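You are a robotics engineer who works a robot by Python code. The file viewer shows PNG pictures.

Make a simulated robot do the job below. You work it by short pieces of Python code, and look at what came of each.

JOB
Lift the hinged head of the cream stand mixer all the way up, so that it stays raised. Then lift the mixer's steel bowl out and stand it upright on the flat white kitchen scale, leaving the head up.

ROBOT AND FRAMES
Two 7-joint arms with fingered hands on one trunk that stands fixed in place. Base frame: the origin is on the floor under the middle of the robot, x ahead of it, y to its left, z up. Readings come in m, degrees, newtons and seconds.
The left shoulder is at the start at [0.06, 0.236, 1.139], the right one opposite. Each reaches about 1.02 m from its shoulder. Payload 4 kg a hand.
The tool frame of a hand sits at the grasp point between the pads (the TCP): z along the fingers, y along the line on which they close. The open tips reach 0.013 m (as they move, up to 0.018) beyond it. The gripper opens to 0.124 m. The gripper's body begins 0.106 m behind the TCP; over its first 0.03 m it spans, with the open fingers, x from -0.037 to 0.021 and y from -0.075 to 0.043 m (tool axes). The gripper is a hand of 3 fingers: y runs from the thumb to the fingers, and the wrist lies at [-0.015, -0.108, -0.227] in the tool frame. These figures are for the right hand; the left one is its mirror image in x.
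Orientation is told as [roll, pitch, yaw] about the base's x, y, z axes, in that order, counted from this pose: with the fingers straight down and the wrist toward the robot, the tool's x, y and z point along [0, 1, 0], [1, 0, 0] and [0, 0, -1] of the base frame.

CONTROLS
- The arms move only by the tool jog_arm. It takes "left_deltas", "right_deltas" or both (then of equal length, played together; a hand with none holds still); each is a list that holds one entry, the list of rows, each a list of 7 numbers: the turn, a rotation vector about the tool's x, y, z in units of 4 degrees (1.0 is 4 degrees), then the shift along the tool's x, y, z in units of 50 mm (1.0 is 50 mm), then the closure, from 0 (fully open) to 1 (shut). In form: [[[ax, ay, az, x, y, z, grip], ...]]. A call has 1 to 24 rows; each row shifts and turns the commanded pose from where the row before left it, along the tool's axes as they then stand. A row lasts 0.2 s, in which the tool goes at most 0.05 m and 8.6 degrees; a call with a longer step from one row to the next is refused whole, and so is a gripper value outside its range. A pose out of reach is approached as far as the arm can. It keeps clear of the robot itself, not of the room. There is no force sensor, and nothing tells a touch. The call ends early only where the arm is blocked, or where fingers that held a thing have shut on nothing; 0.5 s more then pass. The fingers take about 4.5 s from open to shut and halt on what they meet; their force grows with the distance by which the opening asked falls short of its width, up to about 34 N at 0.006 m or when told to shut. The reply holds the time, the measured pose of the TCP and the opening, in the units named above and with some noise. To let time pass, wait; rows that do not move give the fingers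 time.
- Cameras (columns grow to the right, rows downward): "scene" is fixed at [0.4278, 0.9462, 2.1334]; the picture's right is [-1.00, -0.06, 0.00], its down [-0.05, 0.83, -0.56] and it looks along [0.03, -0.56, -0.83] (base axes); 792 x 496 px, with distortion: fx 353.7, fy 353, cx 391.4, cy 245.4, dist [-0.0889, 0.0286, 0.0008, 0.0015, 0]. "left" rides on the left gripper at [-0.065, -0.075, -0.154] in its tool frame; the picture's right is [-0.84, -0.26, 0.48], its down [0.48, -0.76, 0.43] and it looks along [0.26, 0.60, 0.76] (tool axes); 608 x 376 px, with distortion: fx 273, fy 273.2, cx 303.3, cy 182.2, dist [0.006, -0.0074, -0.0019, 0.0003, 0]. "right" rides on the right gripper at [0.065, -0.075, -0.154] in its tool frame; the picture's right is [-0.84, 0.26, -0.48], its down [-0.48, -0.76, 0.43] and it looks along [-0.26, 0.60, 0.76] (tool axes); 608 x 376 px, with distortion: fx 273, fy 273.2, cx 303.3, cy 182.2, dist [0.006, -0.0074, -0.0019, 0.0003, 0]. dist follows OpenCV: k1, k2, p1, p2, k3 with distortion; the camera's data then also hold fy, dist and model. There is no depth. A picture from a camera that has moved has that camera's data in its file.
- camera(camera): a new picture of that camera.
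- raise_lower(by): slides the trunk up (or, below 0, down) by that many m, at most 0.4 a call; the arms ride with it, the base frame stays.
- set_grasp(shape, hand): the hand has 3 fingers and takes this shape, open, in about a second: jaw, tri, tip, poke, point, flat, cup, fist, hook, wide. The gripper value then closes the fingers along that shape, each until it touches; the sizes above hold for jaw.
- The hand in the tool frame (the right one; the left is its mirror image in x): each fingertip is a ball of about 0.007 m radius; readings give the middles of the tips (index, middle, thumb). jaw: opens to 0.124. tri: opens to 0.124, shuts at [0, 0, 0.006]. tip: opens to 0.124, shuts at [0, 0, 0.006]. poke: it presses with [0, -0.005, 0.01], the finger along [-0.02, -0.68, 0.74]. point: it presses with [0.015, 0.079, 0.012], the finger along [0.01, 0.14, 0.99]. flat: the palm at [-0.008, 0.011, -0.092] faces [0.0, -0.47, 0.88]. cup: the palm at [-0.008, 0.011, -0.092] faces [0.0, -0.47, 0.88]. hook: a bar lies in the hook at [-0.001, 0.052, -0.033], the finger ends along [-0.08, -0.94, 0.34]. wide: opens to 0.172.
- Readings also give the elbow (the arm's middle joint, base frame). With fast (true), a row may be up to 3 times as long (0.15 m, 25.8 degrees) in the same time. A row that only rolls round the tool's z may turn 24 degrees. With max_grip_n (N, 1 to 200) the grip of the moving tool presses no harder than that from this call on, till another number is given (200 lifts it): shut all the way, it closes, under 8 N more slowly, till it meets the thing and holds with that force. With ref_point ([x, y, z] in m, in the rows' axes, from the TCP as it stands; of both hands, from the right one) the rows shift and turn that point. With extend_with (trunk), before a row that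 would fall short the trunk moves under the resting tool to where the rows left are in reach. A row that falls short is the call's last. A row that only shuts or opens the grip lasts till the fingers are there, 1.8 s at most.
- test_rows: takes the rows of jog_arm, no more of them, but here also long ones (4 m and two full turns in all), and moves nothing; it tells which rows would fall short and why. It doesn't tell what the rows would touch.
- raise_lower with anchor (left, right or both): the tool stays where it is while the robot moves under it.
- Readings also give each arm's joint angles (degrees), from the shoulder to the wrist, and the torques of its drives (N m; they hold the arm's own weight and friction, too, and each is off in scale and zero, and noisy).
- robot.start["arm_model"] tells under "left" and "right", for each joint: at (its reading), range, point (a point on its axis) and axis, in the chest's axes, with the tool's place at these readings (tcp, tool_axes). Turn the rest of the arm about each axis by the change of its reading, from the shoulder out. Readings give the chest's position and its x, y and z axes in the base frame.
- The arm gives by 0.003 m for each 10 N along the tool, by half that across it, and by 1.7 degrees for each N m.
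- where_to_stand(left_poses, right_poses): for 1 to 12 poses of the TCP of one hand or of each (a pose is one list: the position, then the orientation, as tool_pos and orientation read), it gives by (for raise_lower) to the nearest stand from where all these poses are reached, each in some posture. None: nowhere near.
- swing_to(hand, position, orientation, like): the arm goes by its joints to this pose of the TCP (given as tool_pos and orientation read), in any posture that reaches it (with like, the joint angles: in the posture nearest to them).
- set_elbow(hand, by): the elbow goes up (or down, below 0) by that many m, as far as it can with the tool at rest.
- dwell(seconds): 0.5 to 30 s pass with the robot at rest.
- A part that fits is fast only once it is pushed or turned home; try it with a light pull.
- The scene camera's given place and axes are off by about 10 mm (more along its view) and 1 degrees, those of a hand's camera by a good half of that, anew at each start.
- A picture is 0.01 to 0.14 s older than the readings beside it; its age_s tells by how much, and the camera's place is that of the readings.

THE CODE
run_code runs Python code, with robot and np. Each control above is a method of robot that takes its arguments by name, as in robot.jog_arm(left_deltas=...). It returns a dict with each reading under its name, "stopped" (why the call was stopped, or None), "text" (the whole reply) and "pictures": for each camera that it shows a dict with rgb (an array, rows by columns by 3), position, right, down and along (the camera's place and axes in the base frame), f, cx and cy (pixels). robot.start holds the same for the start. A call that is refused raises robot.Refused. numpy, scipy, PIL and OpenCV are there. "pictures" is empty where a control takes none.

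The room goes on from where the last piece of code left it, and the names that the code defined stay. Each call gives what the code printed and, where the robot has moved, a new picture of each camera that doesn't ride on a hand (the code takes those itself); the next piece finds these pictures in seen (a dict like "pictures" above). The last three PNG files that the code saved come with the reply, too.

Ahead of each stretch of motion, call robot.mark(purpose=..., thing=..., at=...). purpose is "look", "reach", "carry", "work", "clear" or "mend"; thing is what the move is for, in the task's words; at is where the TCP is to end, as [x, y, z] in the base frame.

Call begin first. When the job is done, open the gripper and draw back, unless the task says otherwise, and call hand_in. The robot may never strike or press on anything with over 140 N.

Request:
begin()

```text
The code runs in /workdir/runs/start0.
t: 0.0
left_tool_pos: [0.2344, 0.273, 1.4796]
left_orientation: [0.0, 0.0, 0.0]
left_grip_width: 0.1236
left_shape: jaw
left_fingertips: [[-0.008, 0.0687, 0.0049], [0.0096, 0.0692, 0.0049], [0.0, -0.0689, 0.0016]]
left_joint angles: [11.6, -40.2, 22.2, 95.9, -8.1, 86.9, 1.4]
left_joint torques: [1.93, 4.86, 1.36, -7.34, -0.03, -0.72, 0.0]
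left_elbow: [-0.1581, 0.2919, 1.4648]
right_tool_pos: [0.3602, -0.2352, 1.4792]
right_orientation: [0.0, 0.1, 0.0]
right_grip_width: 0.1239
right_shape: jaw
right_fingertips: [[0.0067, 0.0685, 0.0053], [-0.0088, 0.069, 0.0058], [0.0001, -0.0688, 0.0022]]
right_joint angles: [8.0, -22.3, 30.0, 90.3, -18.5, 80.1, 14.6]
right_joint torques: [-0.04, -1.69, 1.96, -8.39, -0.13, -0.74, 0.05]
right_elbow: [-0.0528, -0.3313, 1.5081]
trunk travel left (down, up): [-0.502, 0.088]
chest position: [0.0027, 0.0002, 1.1392]
chest axes: [[1.0, -0.0018, 0.0003], [0.0018, 1.0, 0.0], [-0.0003, 0.0, 1.0]]
at 0 s; pictures: scene
```

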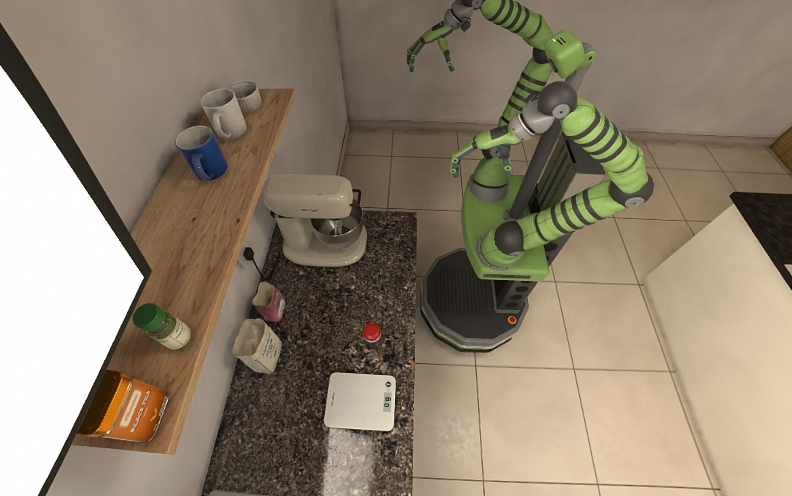

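```python
from PIL import Image
import cv2
print(robot.start.keys())
print(robot.start['arm_model'])
pics={}
for c in ['scene','left','right']:
    r=robot.camera(camera=c)
    p=r['pictures'][c]; pics[c]=p
    print({k:v for k,v in p.items() if k!='rgb'})
def save(p,name,box=None,s=1):
    im=Image.fromarray(p['rgb'] if isinstance(p,dict) else p)
    if box: im=im.crop(box)
    im=im.resize((int(im.width*s),int(im.height*s)),Image.BICUBIC); im.save(name)
save(pics['scene'],'a.png',(240,150,440,290),6)
save(pics['left'],'b.png',None,2)
save(pics['right'],'c.png',None,2)
```

```text
dict_keys(['stopped', 'text', 't', 'left_tool_pos', 'left_orientation', 'left_grip_width', 'left_shape', 'left_fingertips', 'left_joint angles', 'left_joint torques', 'left_elbow', 'right_tool_pos', 'right_orientation', 'right_grip_width', 'right_shape', 'right_fingertips', 'right_joint angles', 'right_joint torques', 'right_elbow', 'trunk travel left (down, up)', 'chest position', 'chest axes', 'pictures', 'arm_model'])
{'left': {'at': [11.56, -40.17, 22.15, 95.91, -8.11, 86.89, 1.43], 'range': [[-129.0, 129.0], [-84.0, 118.0], [-147.0, 147.0], [2.0, 147.0], [-164.0, 164.0], [-115.0, 115.0], [-172.0, 172.0]], 'point': [[0.0603, 0.1766, -0.1614], [0.0603, 0.2356, 0.0003], [-0.015, 0.2524, 0.0912], [-0.1606, 0.2912, 0.3284], [-0.0835, 0.2939, 0.427], [0.1261, 0.288, 0.5677], [0.1682, 0.288, 0.5118]], 'axis': [[0.0003, 0.3429, 0.9394], [-0.2004, 0.9203, -0.3359], [0.6317, -0.1407, -0.7623], [0.0968, 0.99, -0.1025], [-0.8301, 0.0234, -0.5571], [0.0183, 0.9997, 0.0148], [-0.6016, -0.0008, 0.7988]], 'slides': [False, False, False, False, False, False, False], 'tcp': [0.2337, 0.273, 0.341], 'tool_axes': [[-0.0016, 1.0, -0.0002], [1.0, 0.0016, -0.0003], [-0.0003, -0.0002, -1.0]]}, 'right': {'at': [8.0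, -22.28, 30.01, 90.25, -18.49, 80.08, 14.56], 'range': [[-129.0, 129.0], [-84.0, 118.0], [-147.0, 147.0], [2.0, 147.0], [-164.0, 164.0], [-115.0, 115.0], [-172.0, 172.0]], 'point': [[0.0603, -0.1766, -0.1614], [0.0603, -0.2356, 0.0003], [0.0156, -0.2675, 0.1061], [-0.055, -0.3323, 0.3704], [0.0332, -0.3131, 0.4571], [0.2517, -0.2502, 0.5672], [0.2938, -0.2501, 0.5113]], 'axis': [[-0.0003, 0.3429, -0.9394], [0.1392, 0.9302, 0.3395], [-0.3753, -0.2677, 0.8874], [-0.3379, 0.931, 0.138], [0.8648, 0.2492, 0.4359], [-0.2026, 0.9675, -0.1512], [0.6016, 0.0011, -0.7988]], 'slides': [False, False, False, False, False, False, False], 'tcp': [0.3592, -0.2349, 0.3405], 'tool_axes': [[-0.0018, 1.0, 0.0], [1.0, 0.0018, -0.0003], [-0.0003, 0.0, -1.0]]}}
{'position': array([0.4278, 0.9462, 2.1334]), 'right': array([-0.9983, -0.0583,  0.    ]), 'down': array([-0.0484,  0.8284, -0.558 ]), 'along': array([ 0.0325, -0.5571, -0.8298]), 'f': 353.7, 'cx': 391.4, 'cy': 245.4, 'fy': 353.0, 'dist': array([-0.0889,  0.0286,  0.0008,  0.0015,  0.    ]), 'model': 'radial', 'age_s': 0.118}
{'position': array([0.1604, 0.2072, 1.6328]), 'right': array([-0.2556, -0.8385, -0.4812]), 'down': array([-0.7608,  0.4816, -0.4351]), 'along': array([ 0.5965,  0.2549, -0.761 ]), 'f': 273.0, 'cx': 303.3, 'cy': 182.2, 'fy': 273.2, 'dist': array([ 0.006 , -0.0074, -0.0019,  0.0003,  0.    ]), 'model': 'radial', 'age_s': 0.038}
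{'position': array([ 0.2842, -0.1695,  1.6331]), 'right': array([ 0.2567, -0.8385,  0.4806]), 'down': array([-0.7597, -0.4825, -0.4359]), 'along': array([ 0.5974, -0.2532, -0.7609]), 'f': 273.0, 'cx': 303.3, 'cy': 182.2, 'fy': 273.2, 'dist': array([ 0.006 , -0.0074, -0.0019,  0.0003,  0.    ]), 'model': 'radial', 'age_s': 0.031}
at 0 s; pictures: a.png, b.png, c.png
```

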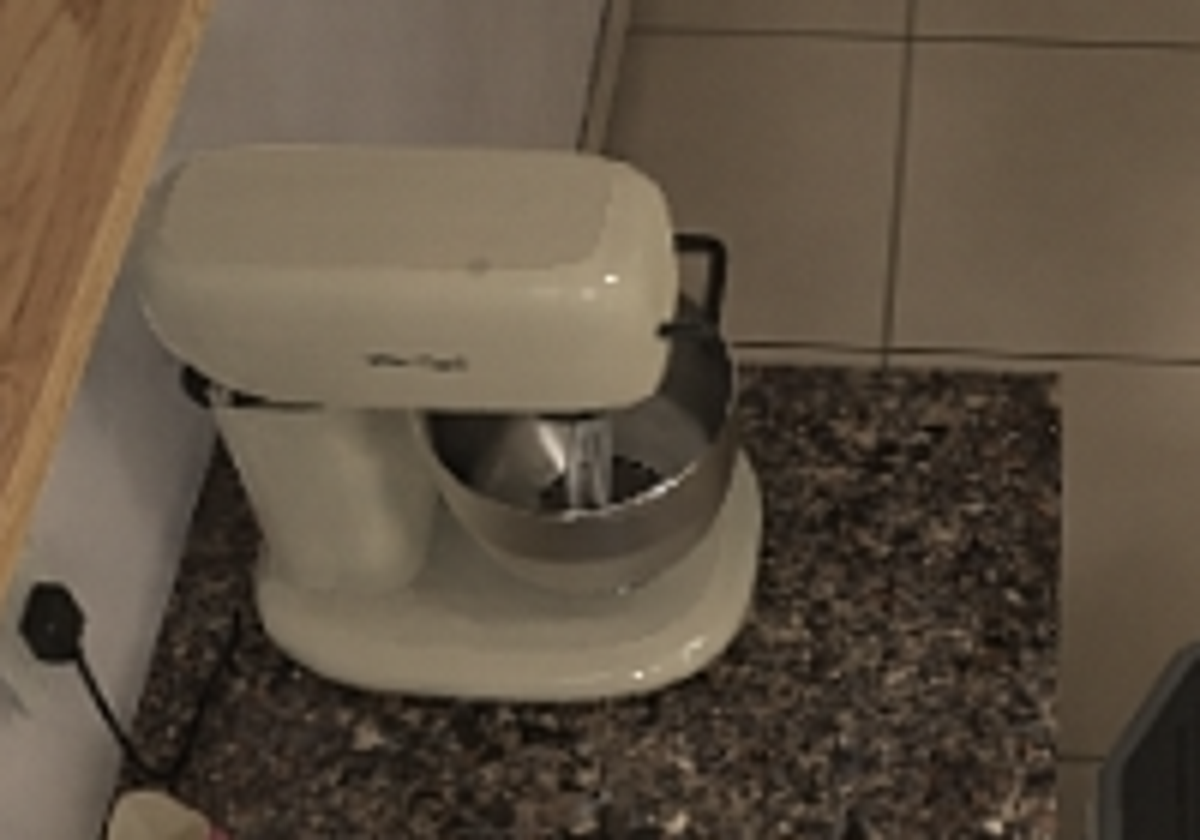

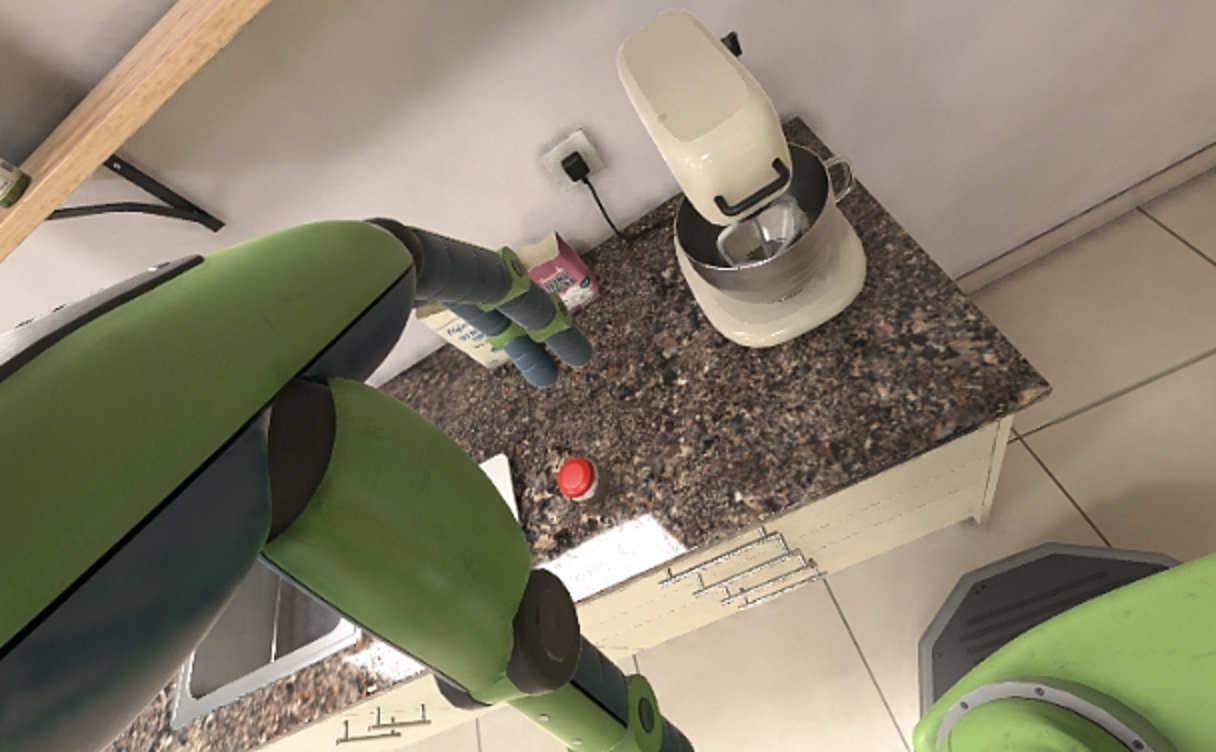

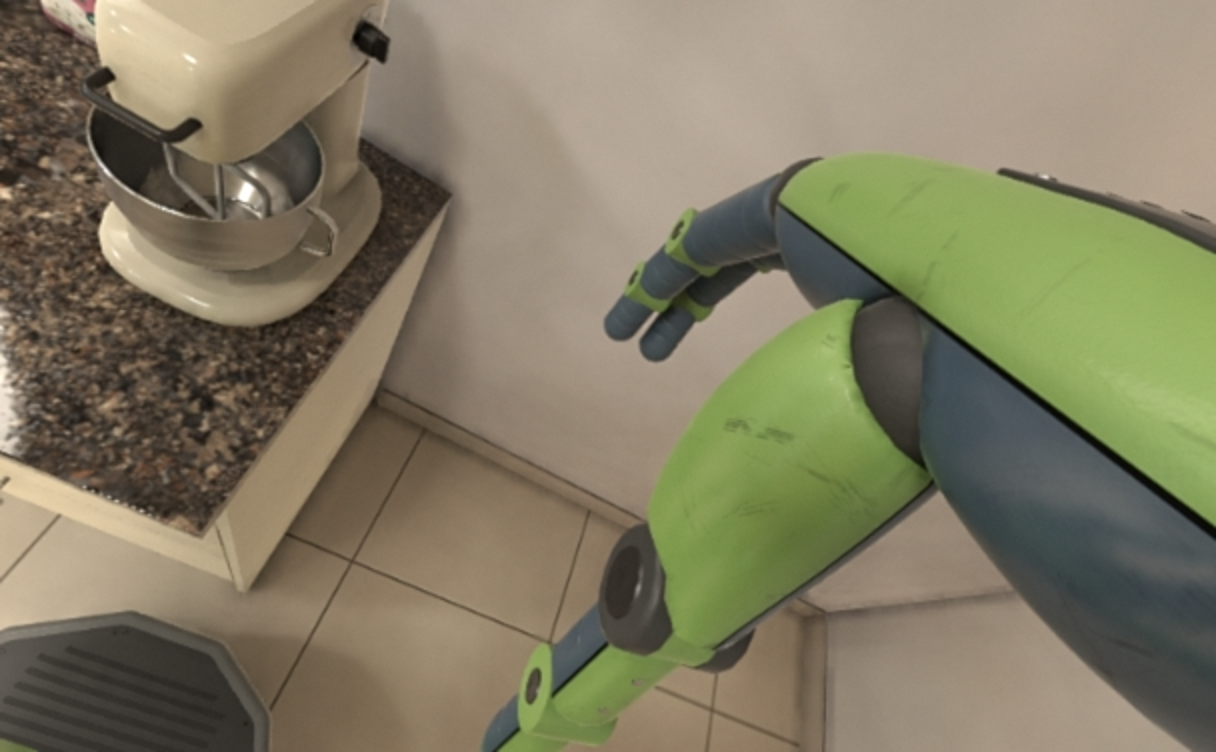

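```python
def shot(c,n=6):
    ps=[robot.camera(camera=c)['pictures'][c] for _ in range(n)]
    p=dict(ps[-1]); p['rgb']=np.mean([q['rgb'].astype(float) for q in ps],0).round().astype(np.uint8)
    for k in ['position','right','down','along']: p[k]=np.mean([q[k] for q in ps],0)
    return p
def K(p): return np.array([[p['f'],0,p['cx']],[0,p['fy'],p['cy']],[0,0,1.]])
def Rc(p): return np.array([p['right'],p['down'],p['along']]).T
def ray(p,uv):
    n=cv2.undistortPoints(np.array([[uv]],float),K(p),np.array(p['dist'])).ravel()
    d=Rc(p)@np.array([n[0],n[1],1]); return np.array(p['position']),d/np.linalg.norm(d)
def proj(p,X):
    X=np.atleast_2d(np.array(X,float)); Xc=(X-p['position'])@Rc(p)
    return cv2.projectPoints(Xc,np.zeros(3),np.zeros(3),K(p),np.array(p['dist']))[0].reshape(-1,2)
def tri(obs):
    A=np.zeros((3,3));b=np.zeros(3)
    for p,uv in obs:
        o,d=ray(p,uv);M=np.eye(3)-np.outer(d,d);A+=M;b+=M@o
    X=np.linalg.solve(A,b)
    return X,[np.round(proj(p,X)[0]-uv,1) for p,uv in obs]
def onz(p,uv,z):
    o,d=ray(p,uv);return o+d*(z-o[2])/d[2]
from PIL import ImageDraw
def crop(p,name,box,s,pts=None,step=10):
    im=Image.fromarray(p['rgb']).crop(box); im=im.resize((im.width*s,im.height*s),Image.BICUBIC)
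    d=ImageDraw.Draw(im)
    for u in range((box[0]//step+1)*step,box[2],step):
        x=(u-box[0]+.5)*s; d.line([x,0,x,6],fill='yellow'); d.text((x-8,8),str(u),fill='yellow')
    for v in range((box[1]//step+1)*step,box[3],step):
        y=(v-box[1]+.5)*s; d.line([0,y,6,y],fill='yellow'); d.text((8,y-5),str(v),fill='yellow')
    if pts is not None:
        for uv in proj(p,pts):
            x=(uv[0]-box[0]+.5)*s;y=(uv[1]-box[1]+.5)*s; d.ellipse([x-1.5,y-1.5,x+1.5,y+1.5],fill='red')
    im.save(name)
P0={c:shot(c) for c in ['scene','left','right']}
crop(P0['scene'],'a.png',(255,165,385,275),8)
crop(P0['left'],'b.png',(300,0,450,180),6)
crop(P0['right'],'c.png',(30,0,230,170),6)
```

```text
at 0 s; pictures: a.png, b.png, c.png
```

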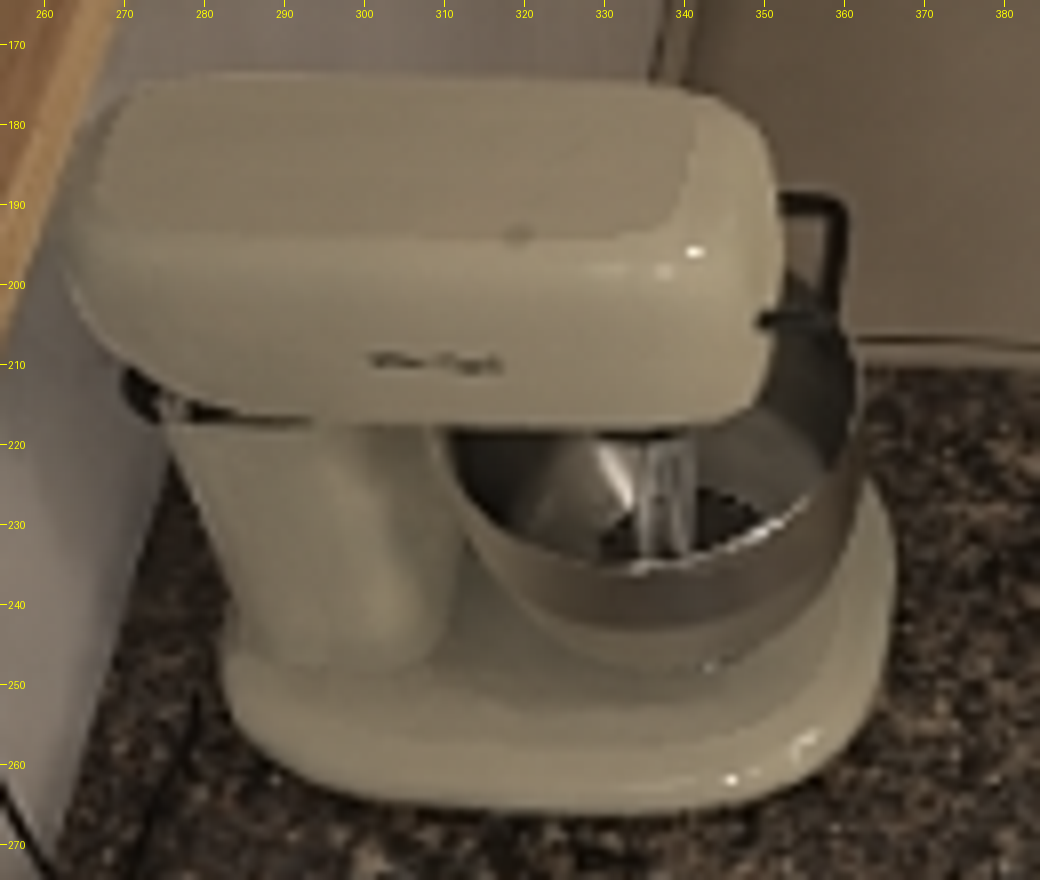

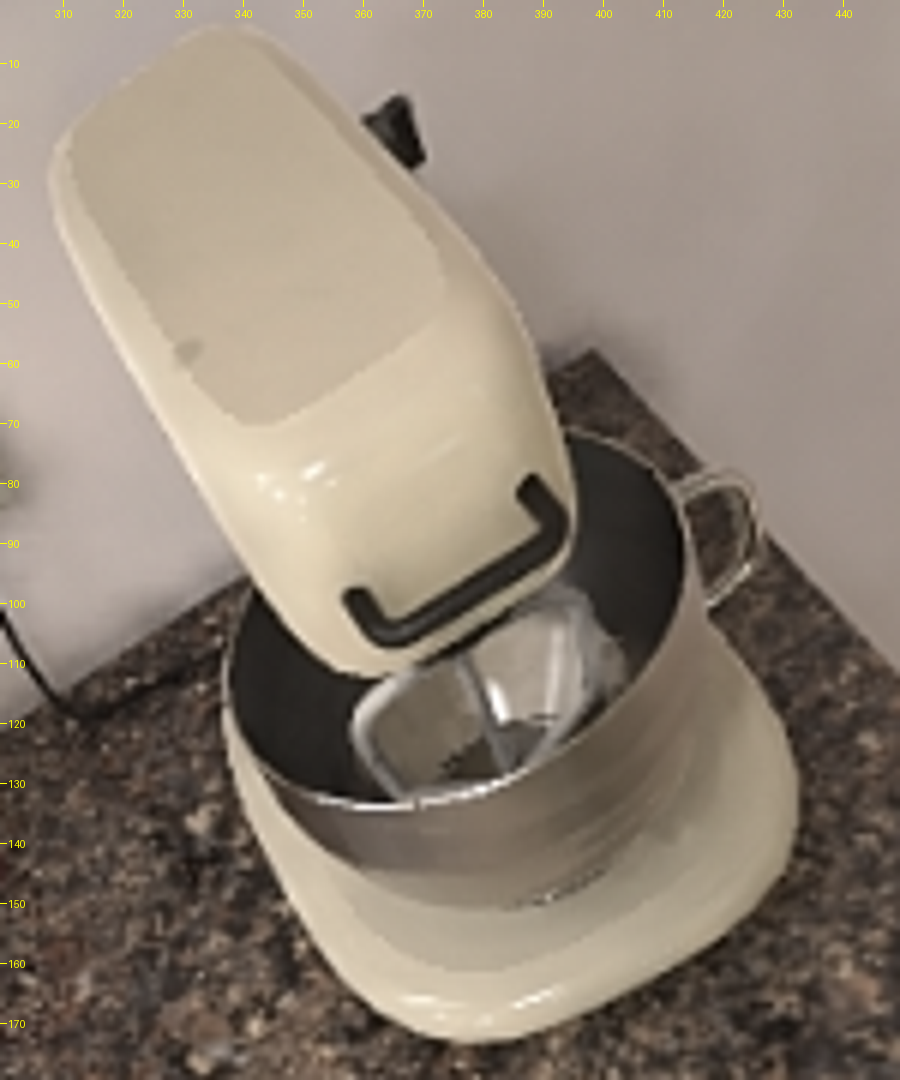

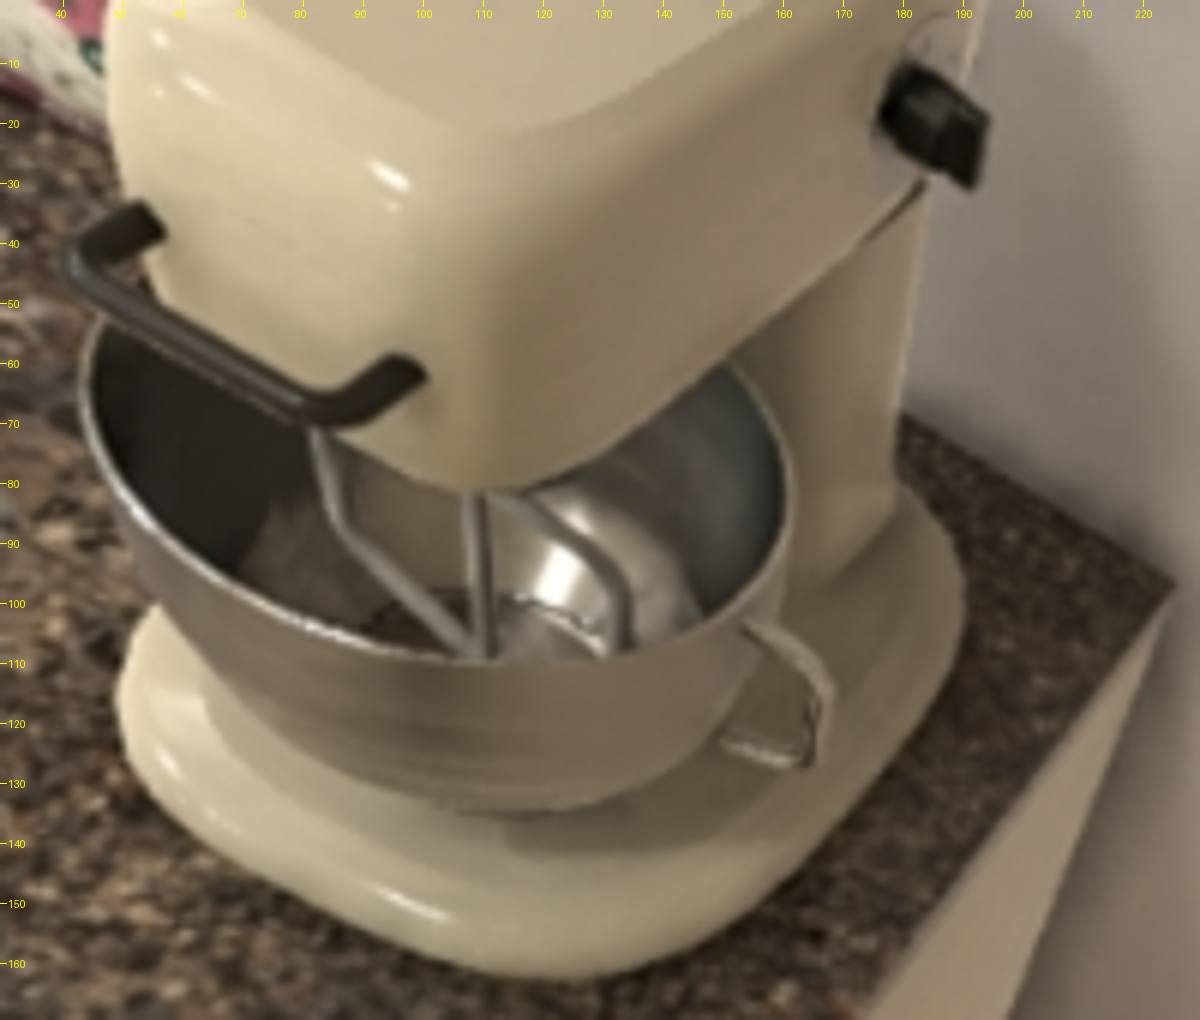

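```python
np.set_printoptions(precision=4,suppress=True,linewidth=150)
S,L,Rr=P0['scene'],P0['left'],P0['right']
F={'root+':[(S,(349.5,204.6)),(L,(358.7,99.2)),(Rr,(54.5,35.7))],
'root-':[(L,(387.5,80.2)),(Rr,(97.8,60.7))],
'cor+':[(S,(358.5,204.6)),(L,(363.7,106.2)),(Rr,(41.2,43.7))],
'cor-':[(S,(359.5,189.6)),(L,(392.8,87.8)),(Rr,(84.5,69.5))],
'ctrF':[(S,(416,212)),(L,(525.5,194.5)),(Rr,(101.3,268))],
'ctrB':[(L,(398.5,57.5)),(Rr,(225,96.5))],
'spot':[(S,(319.3,193.9)),(L,(330.8,58.3))],
'red':[(S,(372,331)),(L,(287.5,238.5))]}
for k,o in F.items(): print(k,*tri(o))
crop(S,'a.png',(395,0,545,200),5)
crop(S,'b.png',(220,260,430,450),5)
crop(S,'c.png',(60,60,320,470),3,step=20)
```

```text
root+ [0.6176 0.1685 1.2092] [array([-0.2,  0.6]), array([ 0.5, -2.3]), array([-2.1,  1.1])]
root- [0.6243 0.1025 1.2029] [array([-0.7, -0.8]), array([-0.3,  1.3])]
cor+ [0.5883 0.1674 1.211 ] [array([-0.7,  0.4]), array([ 0.9, -2. ]), array([-3.5,  1. ])]
cor- [0.5898 0.1009 1.2111] [array([0., 1.]), array([ 1.2, -2.5]), array([-1.6,  0. ])]
ctrF [ 0.3773 -0.0448  0.9226] [array([-0.,  1.]), array([ 2.4, -2.4]), array([-1.9,  0.3])]
ctrB [ 0.993  -0.0414  0.9218] [array([-0.2, -0.3]), array([-0.1,  0.4])]
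spot [0.7091 0.1775 1.2677] [array([0.3, 0.7]), array([ 0.1, -1.3])]
red [0.5189 0.5261 0.982 ] [array([-0.2, -0.2]), array([-0. ,  0.3])]
at 0 s; pictures: a.png, b.png, c.png
```

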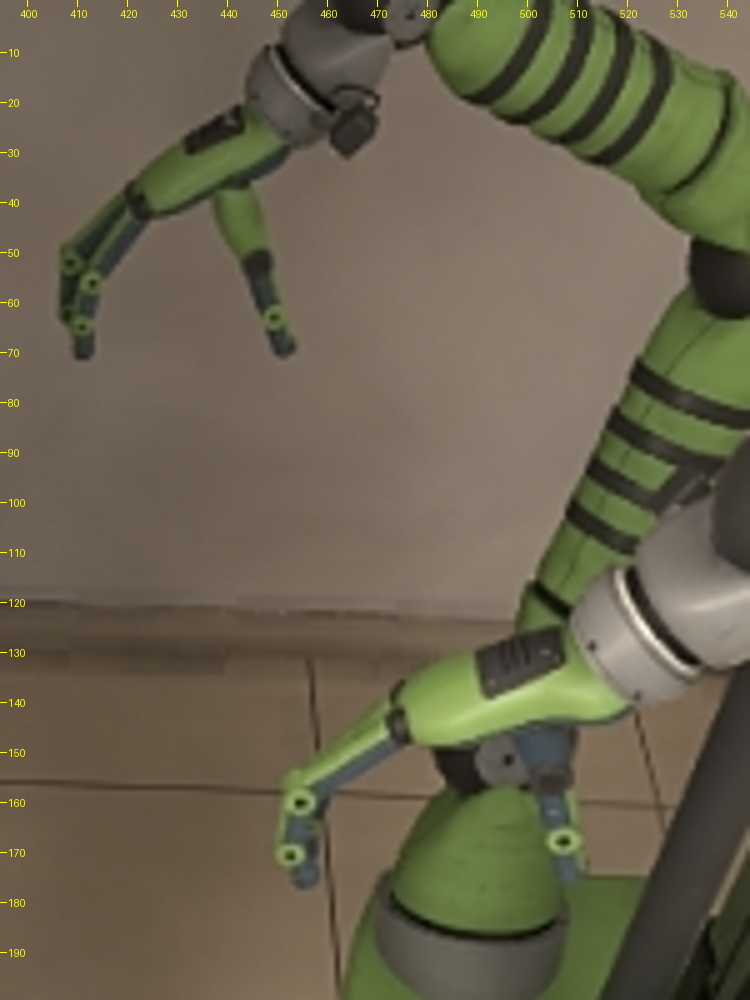

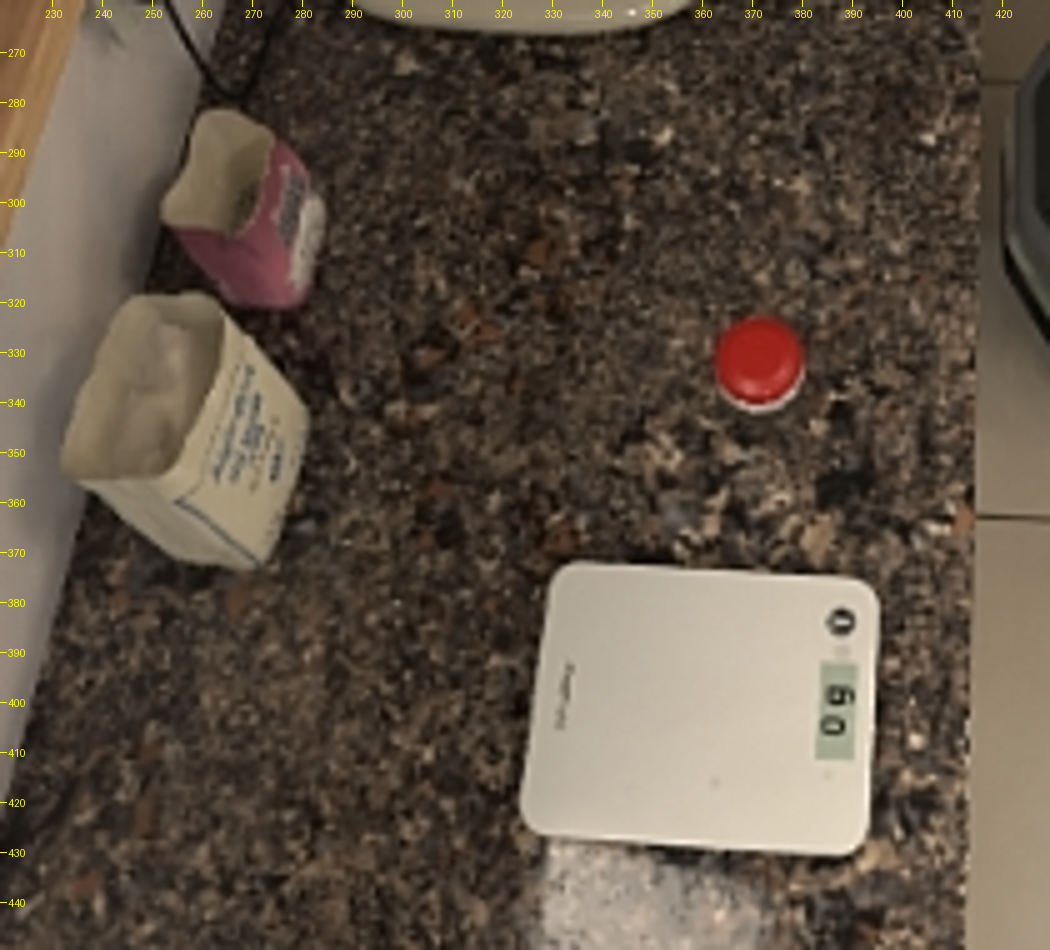

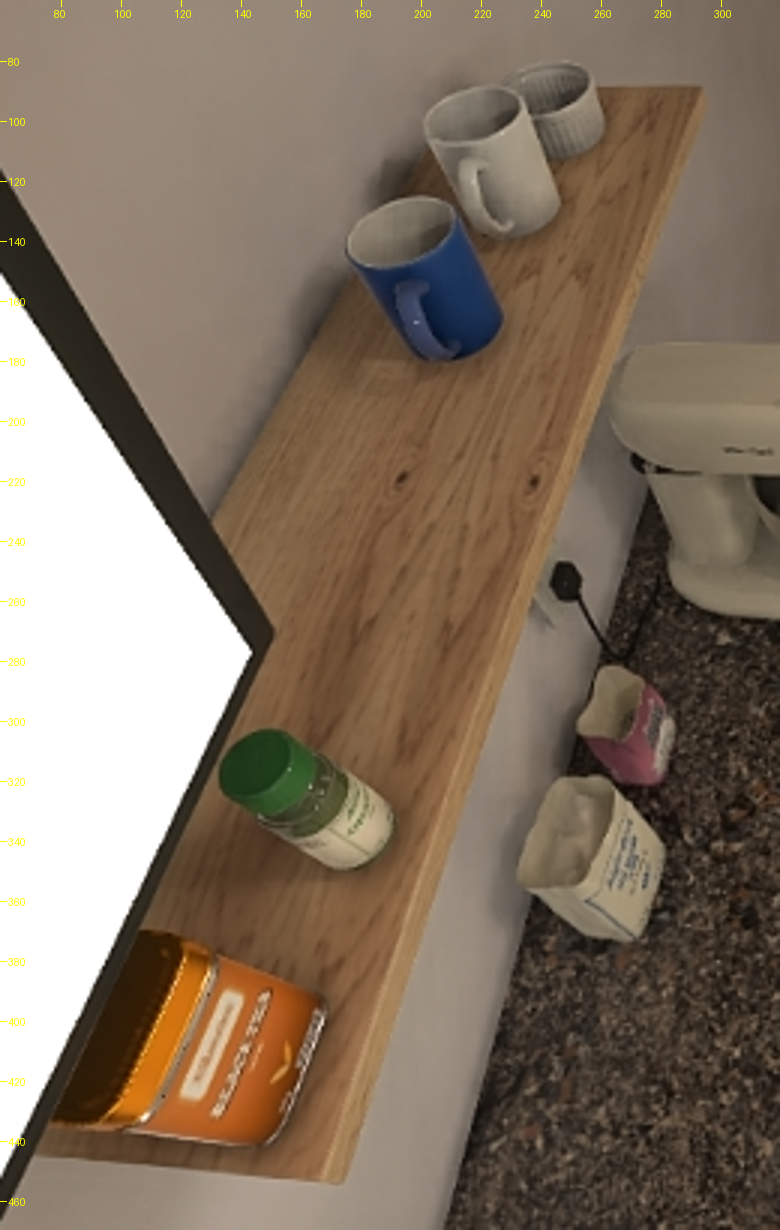

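```python
from scipy.spatial.transform import Rotation as Rot
R0=np.array([[0,1,0],[1,0,0],[0,0,-1.]]).T
def o2R(o): return Rot.from_euler('xyz',o,degrees=True).as_matrix()@R0
def R2o(R): return Rot.from_matrix(R@R0.T).as_euler('xyz',degrees=True)
st=robot.start
def tips(r,h): return np.array(r[h+'_tool_pos'])+np.array(r[h+'_fingertips'])@o2R(r[h+'_orientation']).T
tl,tr=tips(st,'left'),tips(st,'right')
print(proj(S,tl),proj(S,tr),proj(L,tl),proj(Rr,tr))
crop(S,'a.png',(395,30,525,190),7,pts=np.vstack([tl,tr]))
def onx(p,uv,x):
    o,d=ray(p,uv);return o+d*(x-o[0])/d[0]
def ony(p,uv,y):
    o,d=ray(p,uv);return o+d*(y-o[1])/d[1]
for uv in [(175,155),(131,232)]: print(onx(S,uv,0.993))
for uv in [(293,88.5),(167,453)]: print(onz(S,uv,1.58))
for uv in [(110,113),(56,79)]: print(onx(L,uv,0.993))
def ortho(p,z,xr,yr,res):
    xs=np.arange(xr[1],xr[0],-res);ys=np.arange(yr[1],yr[0],-res)
    X,Y=np.meshgrid(xs,ys,indexing='ij'); P=np.stack([X,Y,X*0+z],-1).reshape(-1,3)
    uv=proj(p,P).reshape(len(xs),len(ys),2).astype(np.float32)
    return cv2.remap(p['rgb'],uv[...,0],uv[...,1],cv2.INTER_CUBIC)
O=[ortho(p,0.922,(0.3,1.05),(-0.1,0.95),0.002) for p in (S,L,Rr)]
save(np.hstack(O),'b.png')
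a=Image.fromarray(L['rgb']).crop((240,140,310,210)).resize((560,560),Image.BICUBIC)
b=Image.fromarray(Rr['rgb']).crop((290,130,360,200)).resize((560,560),Image.BICUBIC)
save(np.hstack([np.array(a),np.array(b)]),'c.png')
```

```text
[[454.0345 172.8626]
 [454.146  177.6469]
 [507.0758 176.7536]] [[411.001   71.5745]
 [410.9646  69.3801]
 [450.6652  71.1772]] [[292.3099 167.3781]
 [274.4797 177.5245]
 [339.0241 370.5981]] [[315.5659 167.6367]
 [330.8091 176.7354]
 [267.971  365.9996]]
[0.993  0.3315 1.5684]
[0.993  0.5633 1.5667]
[0.7547 0.0629 1.58  ]
[0.7449 0.945  1.58  ]
[0.993  0.8316 1.3654]
[0.993  0.8302 1.5123]
at 0 s; pictures: a.png, b.png, c.png
```

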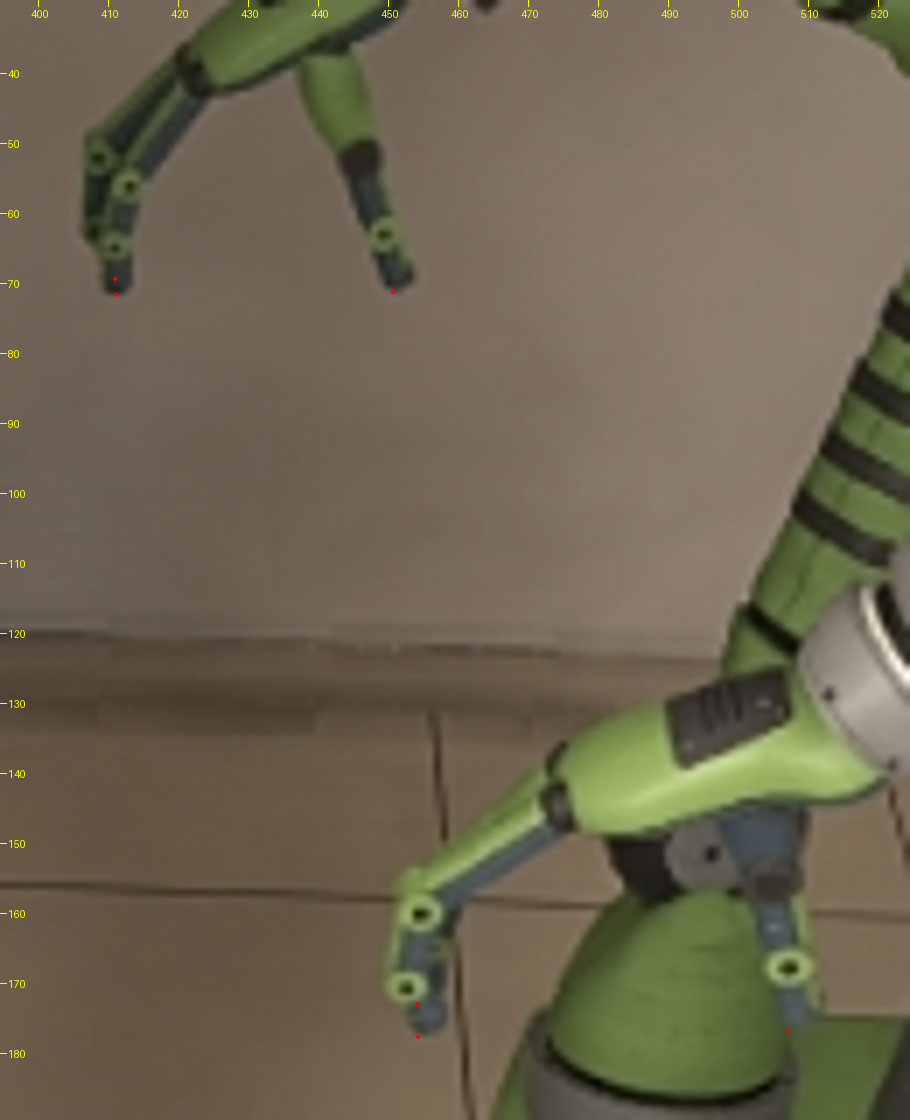

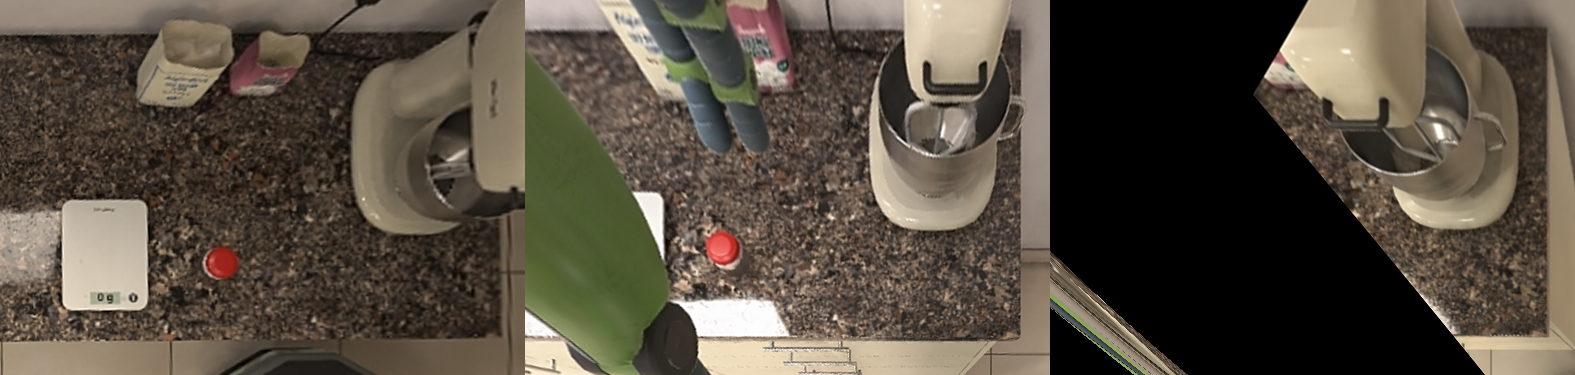

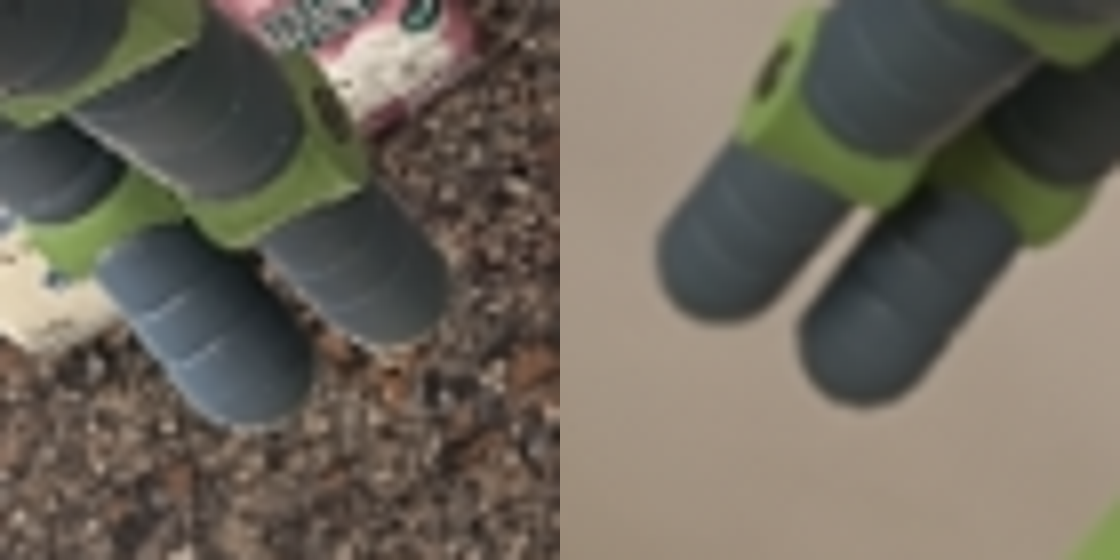

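```python
from scipy.optimize import least_squares
for c in P0: P0[c]['cam']=c
CAL={c:np.zeros(6) for c in P0}
def cor(p,cal=None):
    v=(cal or CAL)[p['cam']]; R=Rc(p); U,_,Vt=np.linalg.svd(R); R=U@Vt
    q=dict(p); q['position']=p['position']+R@v[:3]; R2=R@Rot.from_rotvec(v[3:]).as_matrix()
    q['right'],q['down'],q['along']=R2.T; return q
def planematch(pa,pb,z,xr=(0.38,0.99),yr=(-0.04,0.95),res=0.002,w=14,sr=10,th=0.62,stp=16):
    ca,cb=cor(pa),cor(pb)
    def g(p):
        a=cv2.cvtColor(ortho(p,z,xr,yr,res),cv2.COLOR_RGB2GRAY).astype(np.float32)
        return a,cv2.GaussianBlur(a,(0,0),1.2)-cv2.GaussianBlur(a,(0,0),6)
    (A0,A),(B0,B)=g(ca),g(cb); out=[]
    for i in range(w+sr,A.shape[0]-w-sr,stp):
        for j in range(w+sr,A.shape[1]-w-sr,stp):
            t=A[i-w:i+w+1,j-w:j+w+1]
            if A0[i-w:i+w+1,j-w:j+w+1].min()<1 and (A0[i-w:i+w+1,j-w:j+w+1]<1).mean()>.05: continue
            if t.std()<3: continue
            m=cv2.matchTemplate(B[i-w-sr:i+w+sr+1,j-w-sr:j+w+sr+1],t,cv2.TM_CCOEFF_NORMED)
            a,b=np.unravel_index(m.argmax(),m.shape)
            if m[a,b]<th or min(a,b)<1 or max(a,b)>2*sr-1: continue
            m2=m.copy(); m2[max(a-3,0):a+4,max(b-3,0):b+4]=-1
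            if m2.max()>m[a,b]-0.25: continue
            da=.5*(m[a-1,b]-m[a+1,b])/(m[a-1,b]-2*m[a,b]+m[a+1,b]); db=.5*(m[a,b-1]-m[a,b+1])/(m[a,b-1]-2*m[a,b]+m[a,b+1])
            Xa=np.array([xr[1]-i*res,yr[1]-j*res,z]); Xb=Xa-np.array([(a+da-sr)*res,(b+db-sr)*res,0])
            out.append((Xa,Xb,proj(ca,Xa)[0],proj(cb,Xb)[0]))
    return out
PM=[]
for pa,pb in [(S,L),(S,Rr),(L,Rr)]:
    m=planematch(pa,pb,0.922); print(len(m),np.median([b-a for a,b,_,_ in m],0),np.std([b-a for a,b,_,_ in m],0))
    PM.append((pa,pb,np.array([x[2] for x in m]),np.array([x[3] for x in m])))
nomR=np.array([[0.008,0.069,0.005],[-0.009,0.069,0.005],[0,-0.069,0.002]]); nomL=nomR*[-1,1,1]
TL=np.array(st['left_tool_pos'])+nomL@o2R(st['left_orientation']).T; TR=np.array(st['right_tool_pos'])+nomR@o2R(st['right_orientation']).T
KN=[(L,TL[0],(287.6,174.8),1.2),(L,TL[1],(270.8,185.1),1.2),(Rr,TR[0],(309.8,161.8),1.2),(Rr,TR[1],(327.3,172.3),1.2),
    (S,TR[0],(411.1,69.5),.6),(S,TR[2],(451.3,68.9),.6),(S,TL[1],(455.4,174.7),.6),(S,TL[2],(508.5,173.8),.6)]
def rays(p,uv):
    n=cv2.undistortPoints(np.array(uv,float).reshape(-1,1,2),K(p),np.array(p['dist'])).reshape(-1,2)
    return np.c_[n,np.ones(len(n))]@Rc(p).T
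def BA():
    global CAL,ZC
    names=list(CAL)
    def res(x):
        cal={c:x[6*i:6*i+6] for i,c in enumerate(names)}; z=x[18]; r=[]
        for c in names:
            s=1 if c=='scene' else .6
            r+=list(cal[c][:3]/(0.007*s*np.array([1,1,1.5])))+list(cal[c][3:]/(np.radians(.7)*s))
        for pa,pb,ua,ub in PM:
            a,b=cor(pa,cal),cor(pb,cal); d=rays(a,ua); X=a['position']+d*((z-a['position'][2])/d[:,2:])
            r+=list(((proj(b,X)-ub)/.6).ravel())
        for p,X,uv,s in KN: r+=list((proj(cor(p,cal),X)[0]-uv)/s)
        for k,o in F.items():
            oo=[(cor(p,cal),uv) for p,uv in o]; X,_=tri(oo)
            for p,uv in oo: r+=list((proj(p,X)[0]-uv)/1.0)
        return np.array(r)
    x0=np.r_[np.concatenate([CAL[c] for c in names]),0.922]
    s=least_squares(res,x0,loss='soft_l1',x_scale=0.01)
    CAL={c:s.x[6*i:6*i+6] for i,c in enumerate(names)}; ZC=s.x[18]
    print(CAL,ZC,np.sqrt(np.mean(s.fun**2)))
BA()
for k,o in F.items(): print(k,*tri([(cor(p),uv) for p,uv in o]))
for p,X,uv,s in KN: print(proj(cor(p),X)[0]-uv)
```

```text
198 [0.0046 0.0048 0.    ] [0.0018 0.0024 0.    ]
39 [0.0074 0.007  0.    ] [0.0021 0.0012 0.    ]
45 [ 0.0042 -0.0011  0.    ] [0.0013 0.001  0.    ]
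{'scene': array([-0.0056,  0.0035, -0.0015, -0.0026,  0.    ,  0.0078]), 'left': array([ 0.0033, -0.0077, -0.0017, -0.0076,  0.0025,  0.0023]), 'right': array([ 0.0041,  0.0028,  0.0042, -0.0018, -0.0011, -0.007 ])} 0.9121215722999965 0.3453339783209658
root+ [0.6226 0.1653 1.2   ] [array([0.1, 0. ]), array([-0.2, -0.2]), array([0.1, 0.3])]
root- [0.6231 0.0962 1.2009] [array([-0. , -0.1]), array([-0. ,  0.1])]
cor+ [0.5932 0.1642 1.2017] [array([-0.5, -0.3]), array([0.3, 0.2]), array([-1.1,  0.2])]
cor- [0.5944 0.0969 1.202 ] [array([0.2, 0.3]), array([ 0.4, -0.2]), array([ 0.2, -0.6])]
ctrF [ 0.3796 -0.0524  0.9044] [array([0.3, 0.4]), array([ 0.7, -0.8]), array([-0.2, -0.3])]
ctrB [ 0.9905 -0.0466  0.9176] [array([-0.1, -0.2]), array([-0.1,  0.2])]
spot [0.7171 0.1728 1.2589] [array([0., 0.]), array([ 0., -0.])]
red [0.5269 0.5281 0.9663] [array([-0., -0.]), array([-0.,  0.])]
[ 0.0313 -0.1504]
[-0.0378 -0.433 ]
[0.255  0.1215]
[0.0717 0.2117]
[-0.0081  0.2022]
[-0.3542 -0.0678]
[0.3211 0.1662]
[-0.0196  0.0305]
at 0 s; pictures: none, as the robot has not moved
```

```python
cS,cL,cR=cor(S),cor(L),cor(Rr)
def px(o,s,pts): return np.array(pts,float)/s-0.5+np.array(o)
rimS=px((255,165),8,[(443,450),(470,505),(540,553),(635,568),(700,558),(765,532),(830,470),(857,400),(850,340)])
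rimL=px((300,0),6,[(250,590),(226,670),(240,740),(290,788),(360,805),(440,800),(520,775),(600,715),(660,635),(687,555),(672,490),(620,445),(575,428)])
rimR=px((30,0),6,[(100,325),(83,390),(100,465),(150,530),(230,590),(330,635),(450,662),(560,665),(660,645),(740,600),(785,520),(780,440),(735,365)])
def fitrim(obs,x0):
    def r(x):
        out=[]
        for p,uv in obs:
            d=rays(p,uv);X=p['position']+d*((x[2]-p['position'][2])/d[:,2:])
            out+=list(np.linalg.norm(X[:,:2]-x[:2],axis=1)-x[3])
        return np.array(out)*1000
    s=least_squares(r,x0); return s.x,s.fun.std()
print(fitrim([(cS,rimS),(cL,rimL),(cR,rimR)],[0.68,0.13,1.08,0.1]))
for y in (0.16,0.17,0.18,0.19): print('hinge',ony(cS,(276,215.6),y),ony(cS,(269.5,213),y))
for y in (0.07,0.08,0.09): print('gap',ony(cR,(183,30),y),ony(cR,(174,39),y))
print('bh top root',tri([(cL,(413,81)),(cR,(153,103))]))
print('bh top out',tri([(cL,(422.5,79)),(cR,(166.5,112))]))
print('bh bot out',tri([(cL,(424,94)),(cR,(164,126))]))
print('knob',tri([(cL,(367,15.5)),(cR,(194,19))]))
for z in (0.925,0.935):
    print([onz(cS,uv,z) for uv in [(330,371.5),(396,374.5),(393.5,431),(322.5,426)]])
for uv in [(175,155),(131,232)]: print(onx(cS,uv,0.995))
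for uv in [(293,88.5),(167,453),(174,453)]: print(onz(cS,uv,1.567))
crop(L,'a.png',(220,200,320,290),8)
crop(S,'b.png',(255,195,305,235),20)
crop(L,'c.png',(0,0,160,140),6)
```

```text
(array([0.6896, 0.1311, 1.103 , 0.099 ]), np.float64(0.8816083750101088))
hinge [0.9077 0.16   1.1171] [0.9284 0.16   1.1314]
hinge [0.9017 0.17   1.13  ] [0.9222 0.17   1.1441]
hinge [0.8956 0.18   1.1428] [0.9159 0.18   1.1567]
hinge [0.8896 0.19   1.1557] [0.9096 0.19   1.1694]
gap [0.8608 0.07   1.1613] [0.8233 0.07   1.1564]
gap [0.8843 0.08   1.1422] [0.8452 0.08   1.137 ]
gap [0.9077 0.09   1.123 ] [0.8671 0.09   1.1177]
bh top root (array([0.6793, 0.0282, 1.1   ]), [array([-0.1, -0.1]), array([-0. ,  0.1])])
bh top out (array([0.6897, 0.0025, 1.0796]), [array([-0.5, -0.5]), array([-0.2,  0.8])])
bh bot out (array([0.6932, 0.0045, 1.0218]), [array([-0.2, -0.2]), array([-0.1,  0.3])])
knob (array([0.8421, 0.0434, 1.2165]), [array([-0.3, -0.4]), array([-0.1,  0.6])])
[array([0.6598, 0.6632, 0.925 ]), array([0.4383, 0.6606, 0.925 ]), array([0.4384, 0.8339, 0.925 ]), array([0.6603, 0.8328, 0.925 ])]
[array([0.658 , 0.6656, 0.935 ]), array([0.4383, 0.663 , 0.935 ]), array([0.4383, 0.8349, 0.935 ]), array([0.6584, 0.8338, 0.935 ])]
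[0.995  0.3355 1.57  ]
[0.995  0.5676 1.5705]
[0.7632 0.0487 1.567 ]
[0.7604 0.9485 1.567 ]
[0.75   0.9476 1.567 ]
at 0 s; pictures: a.png, b.png, c.png
```

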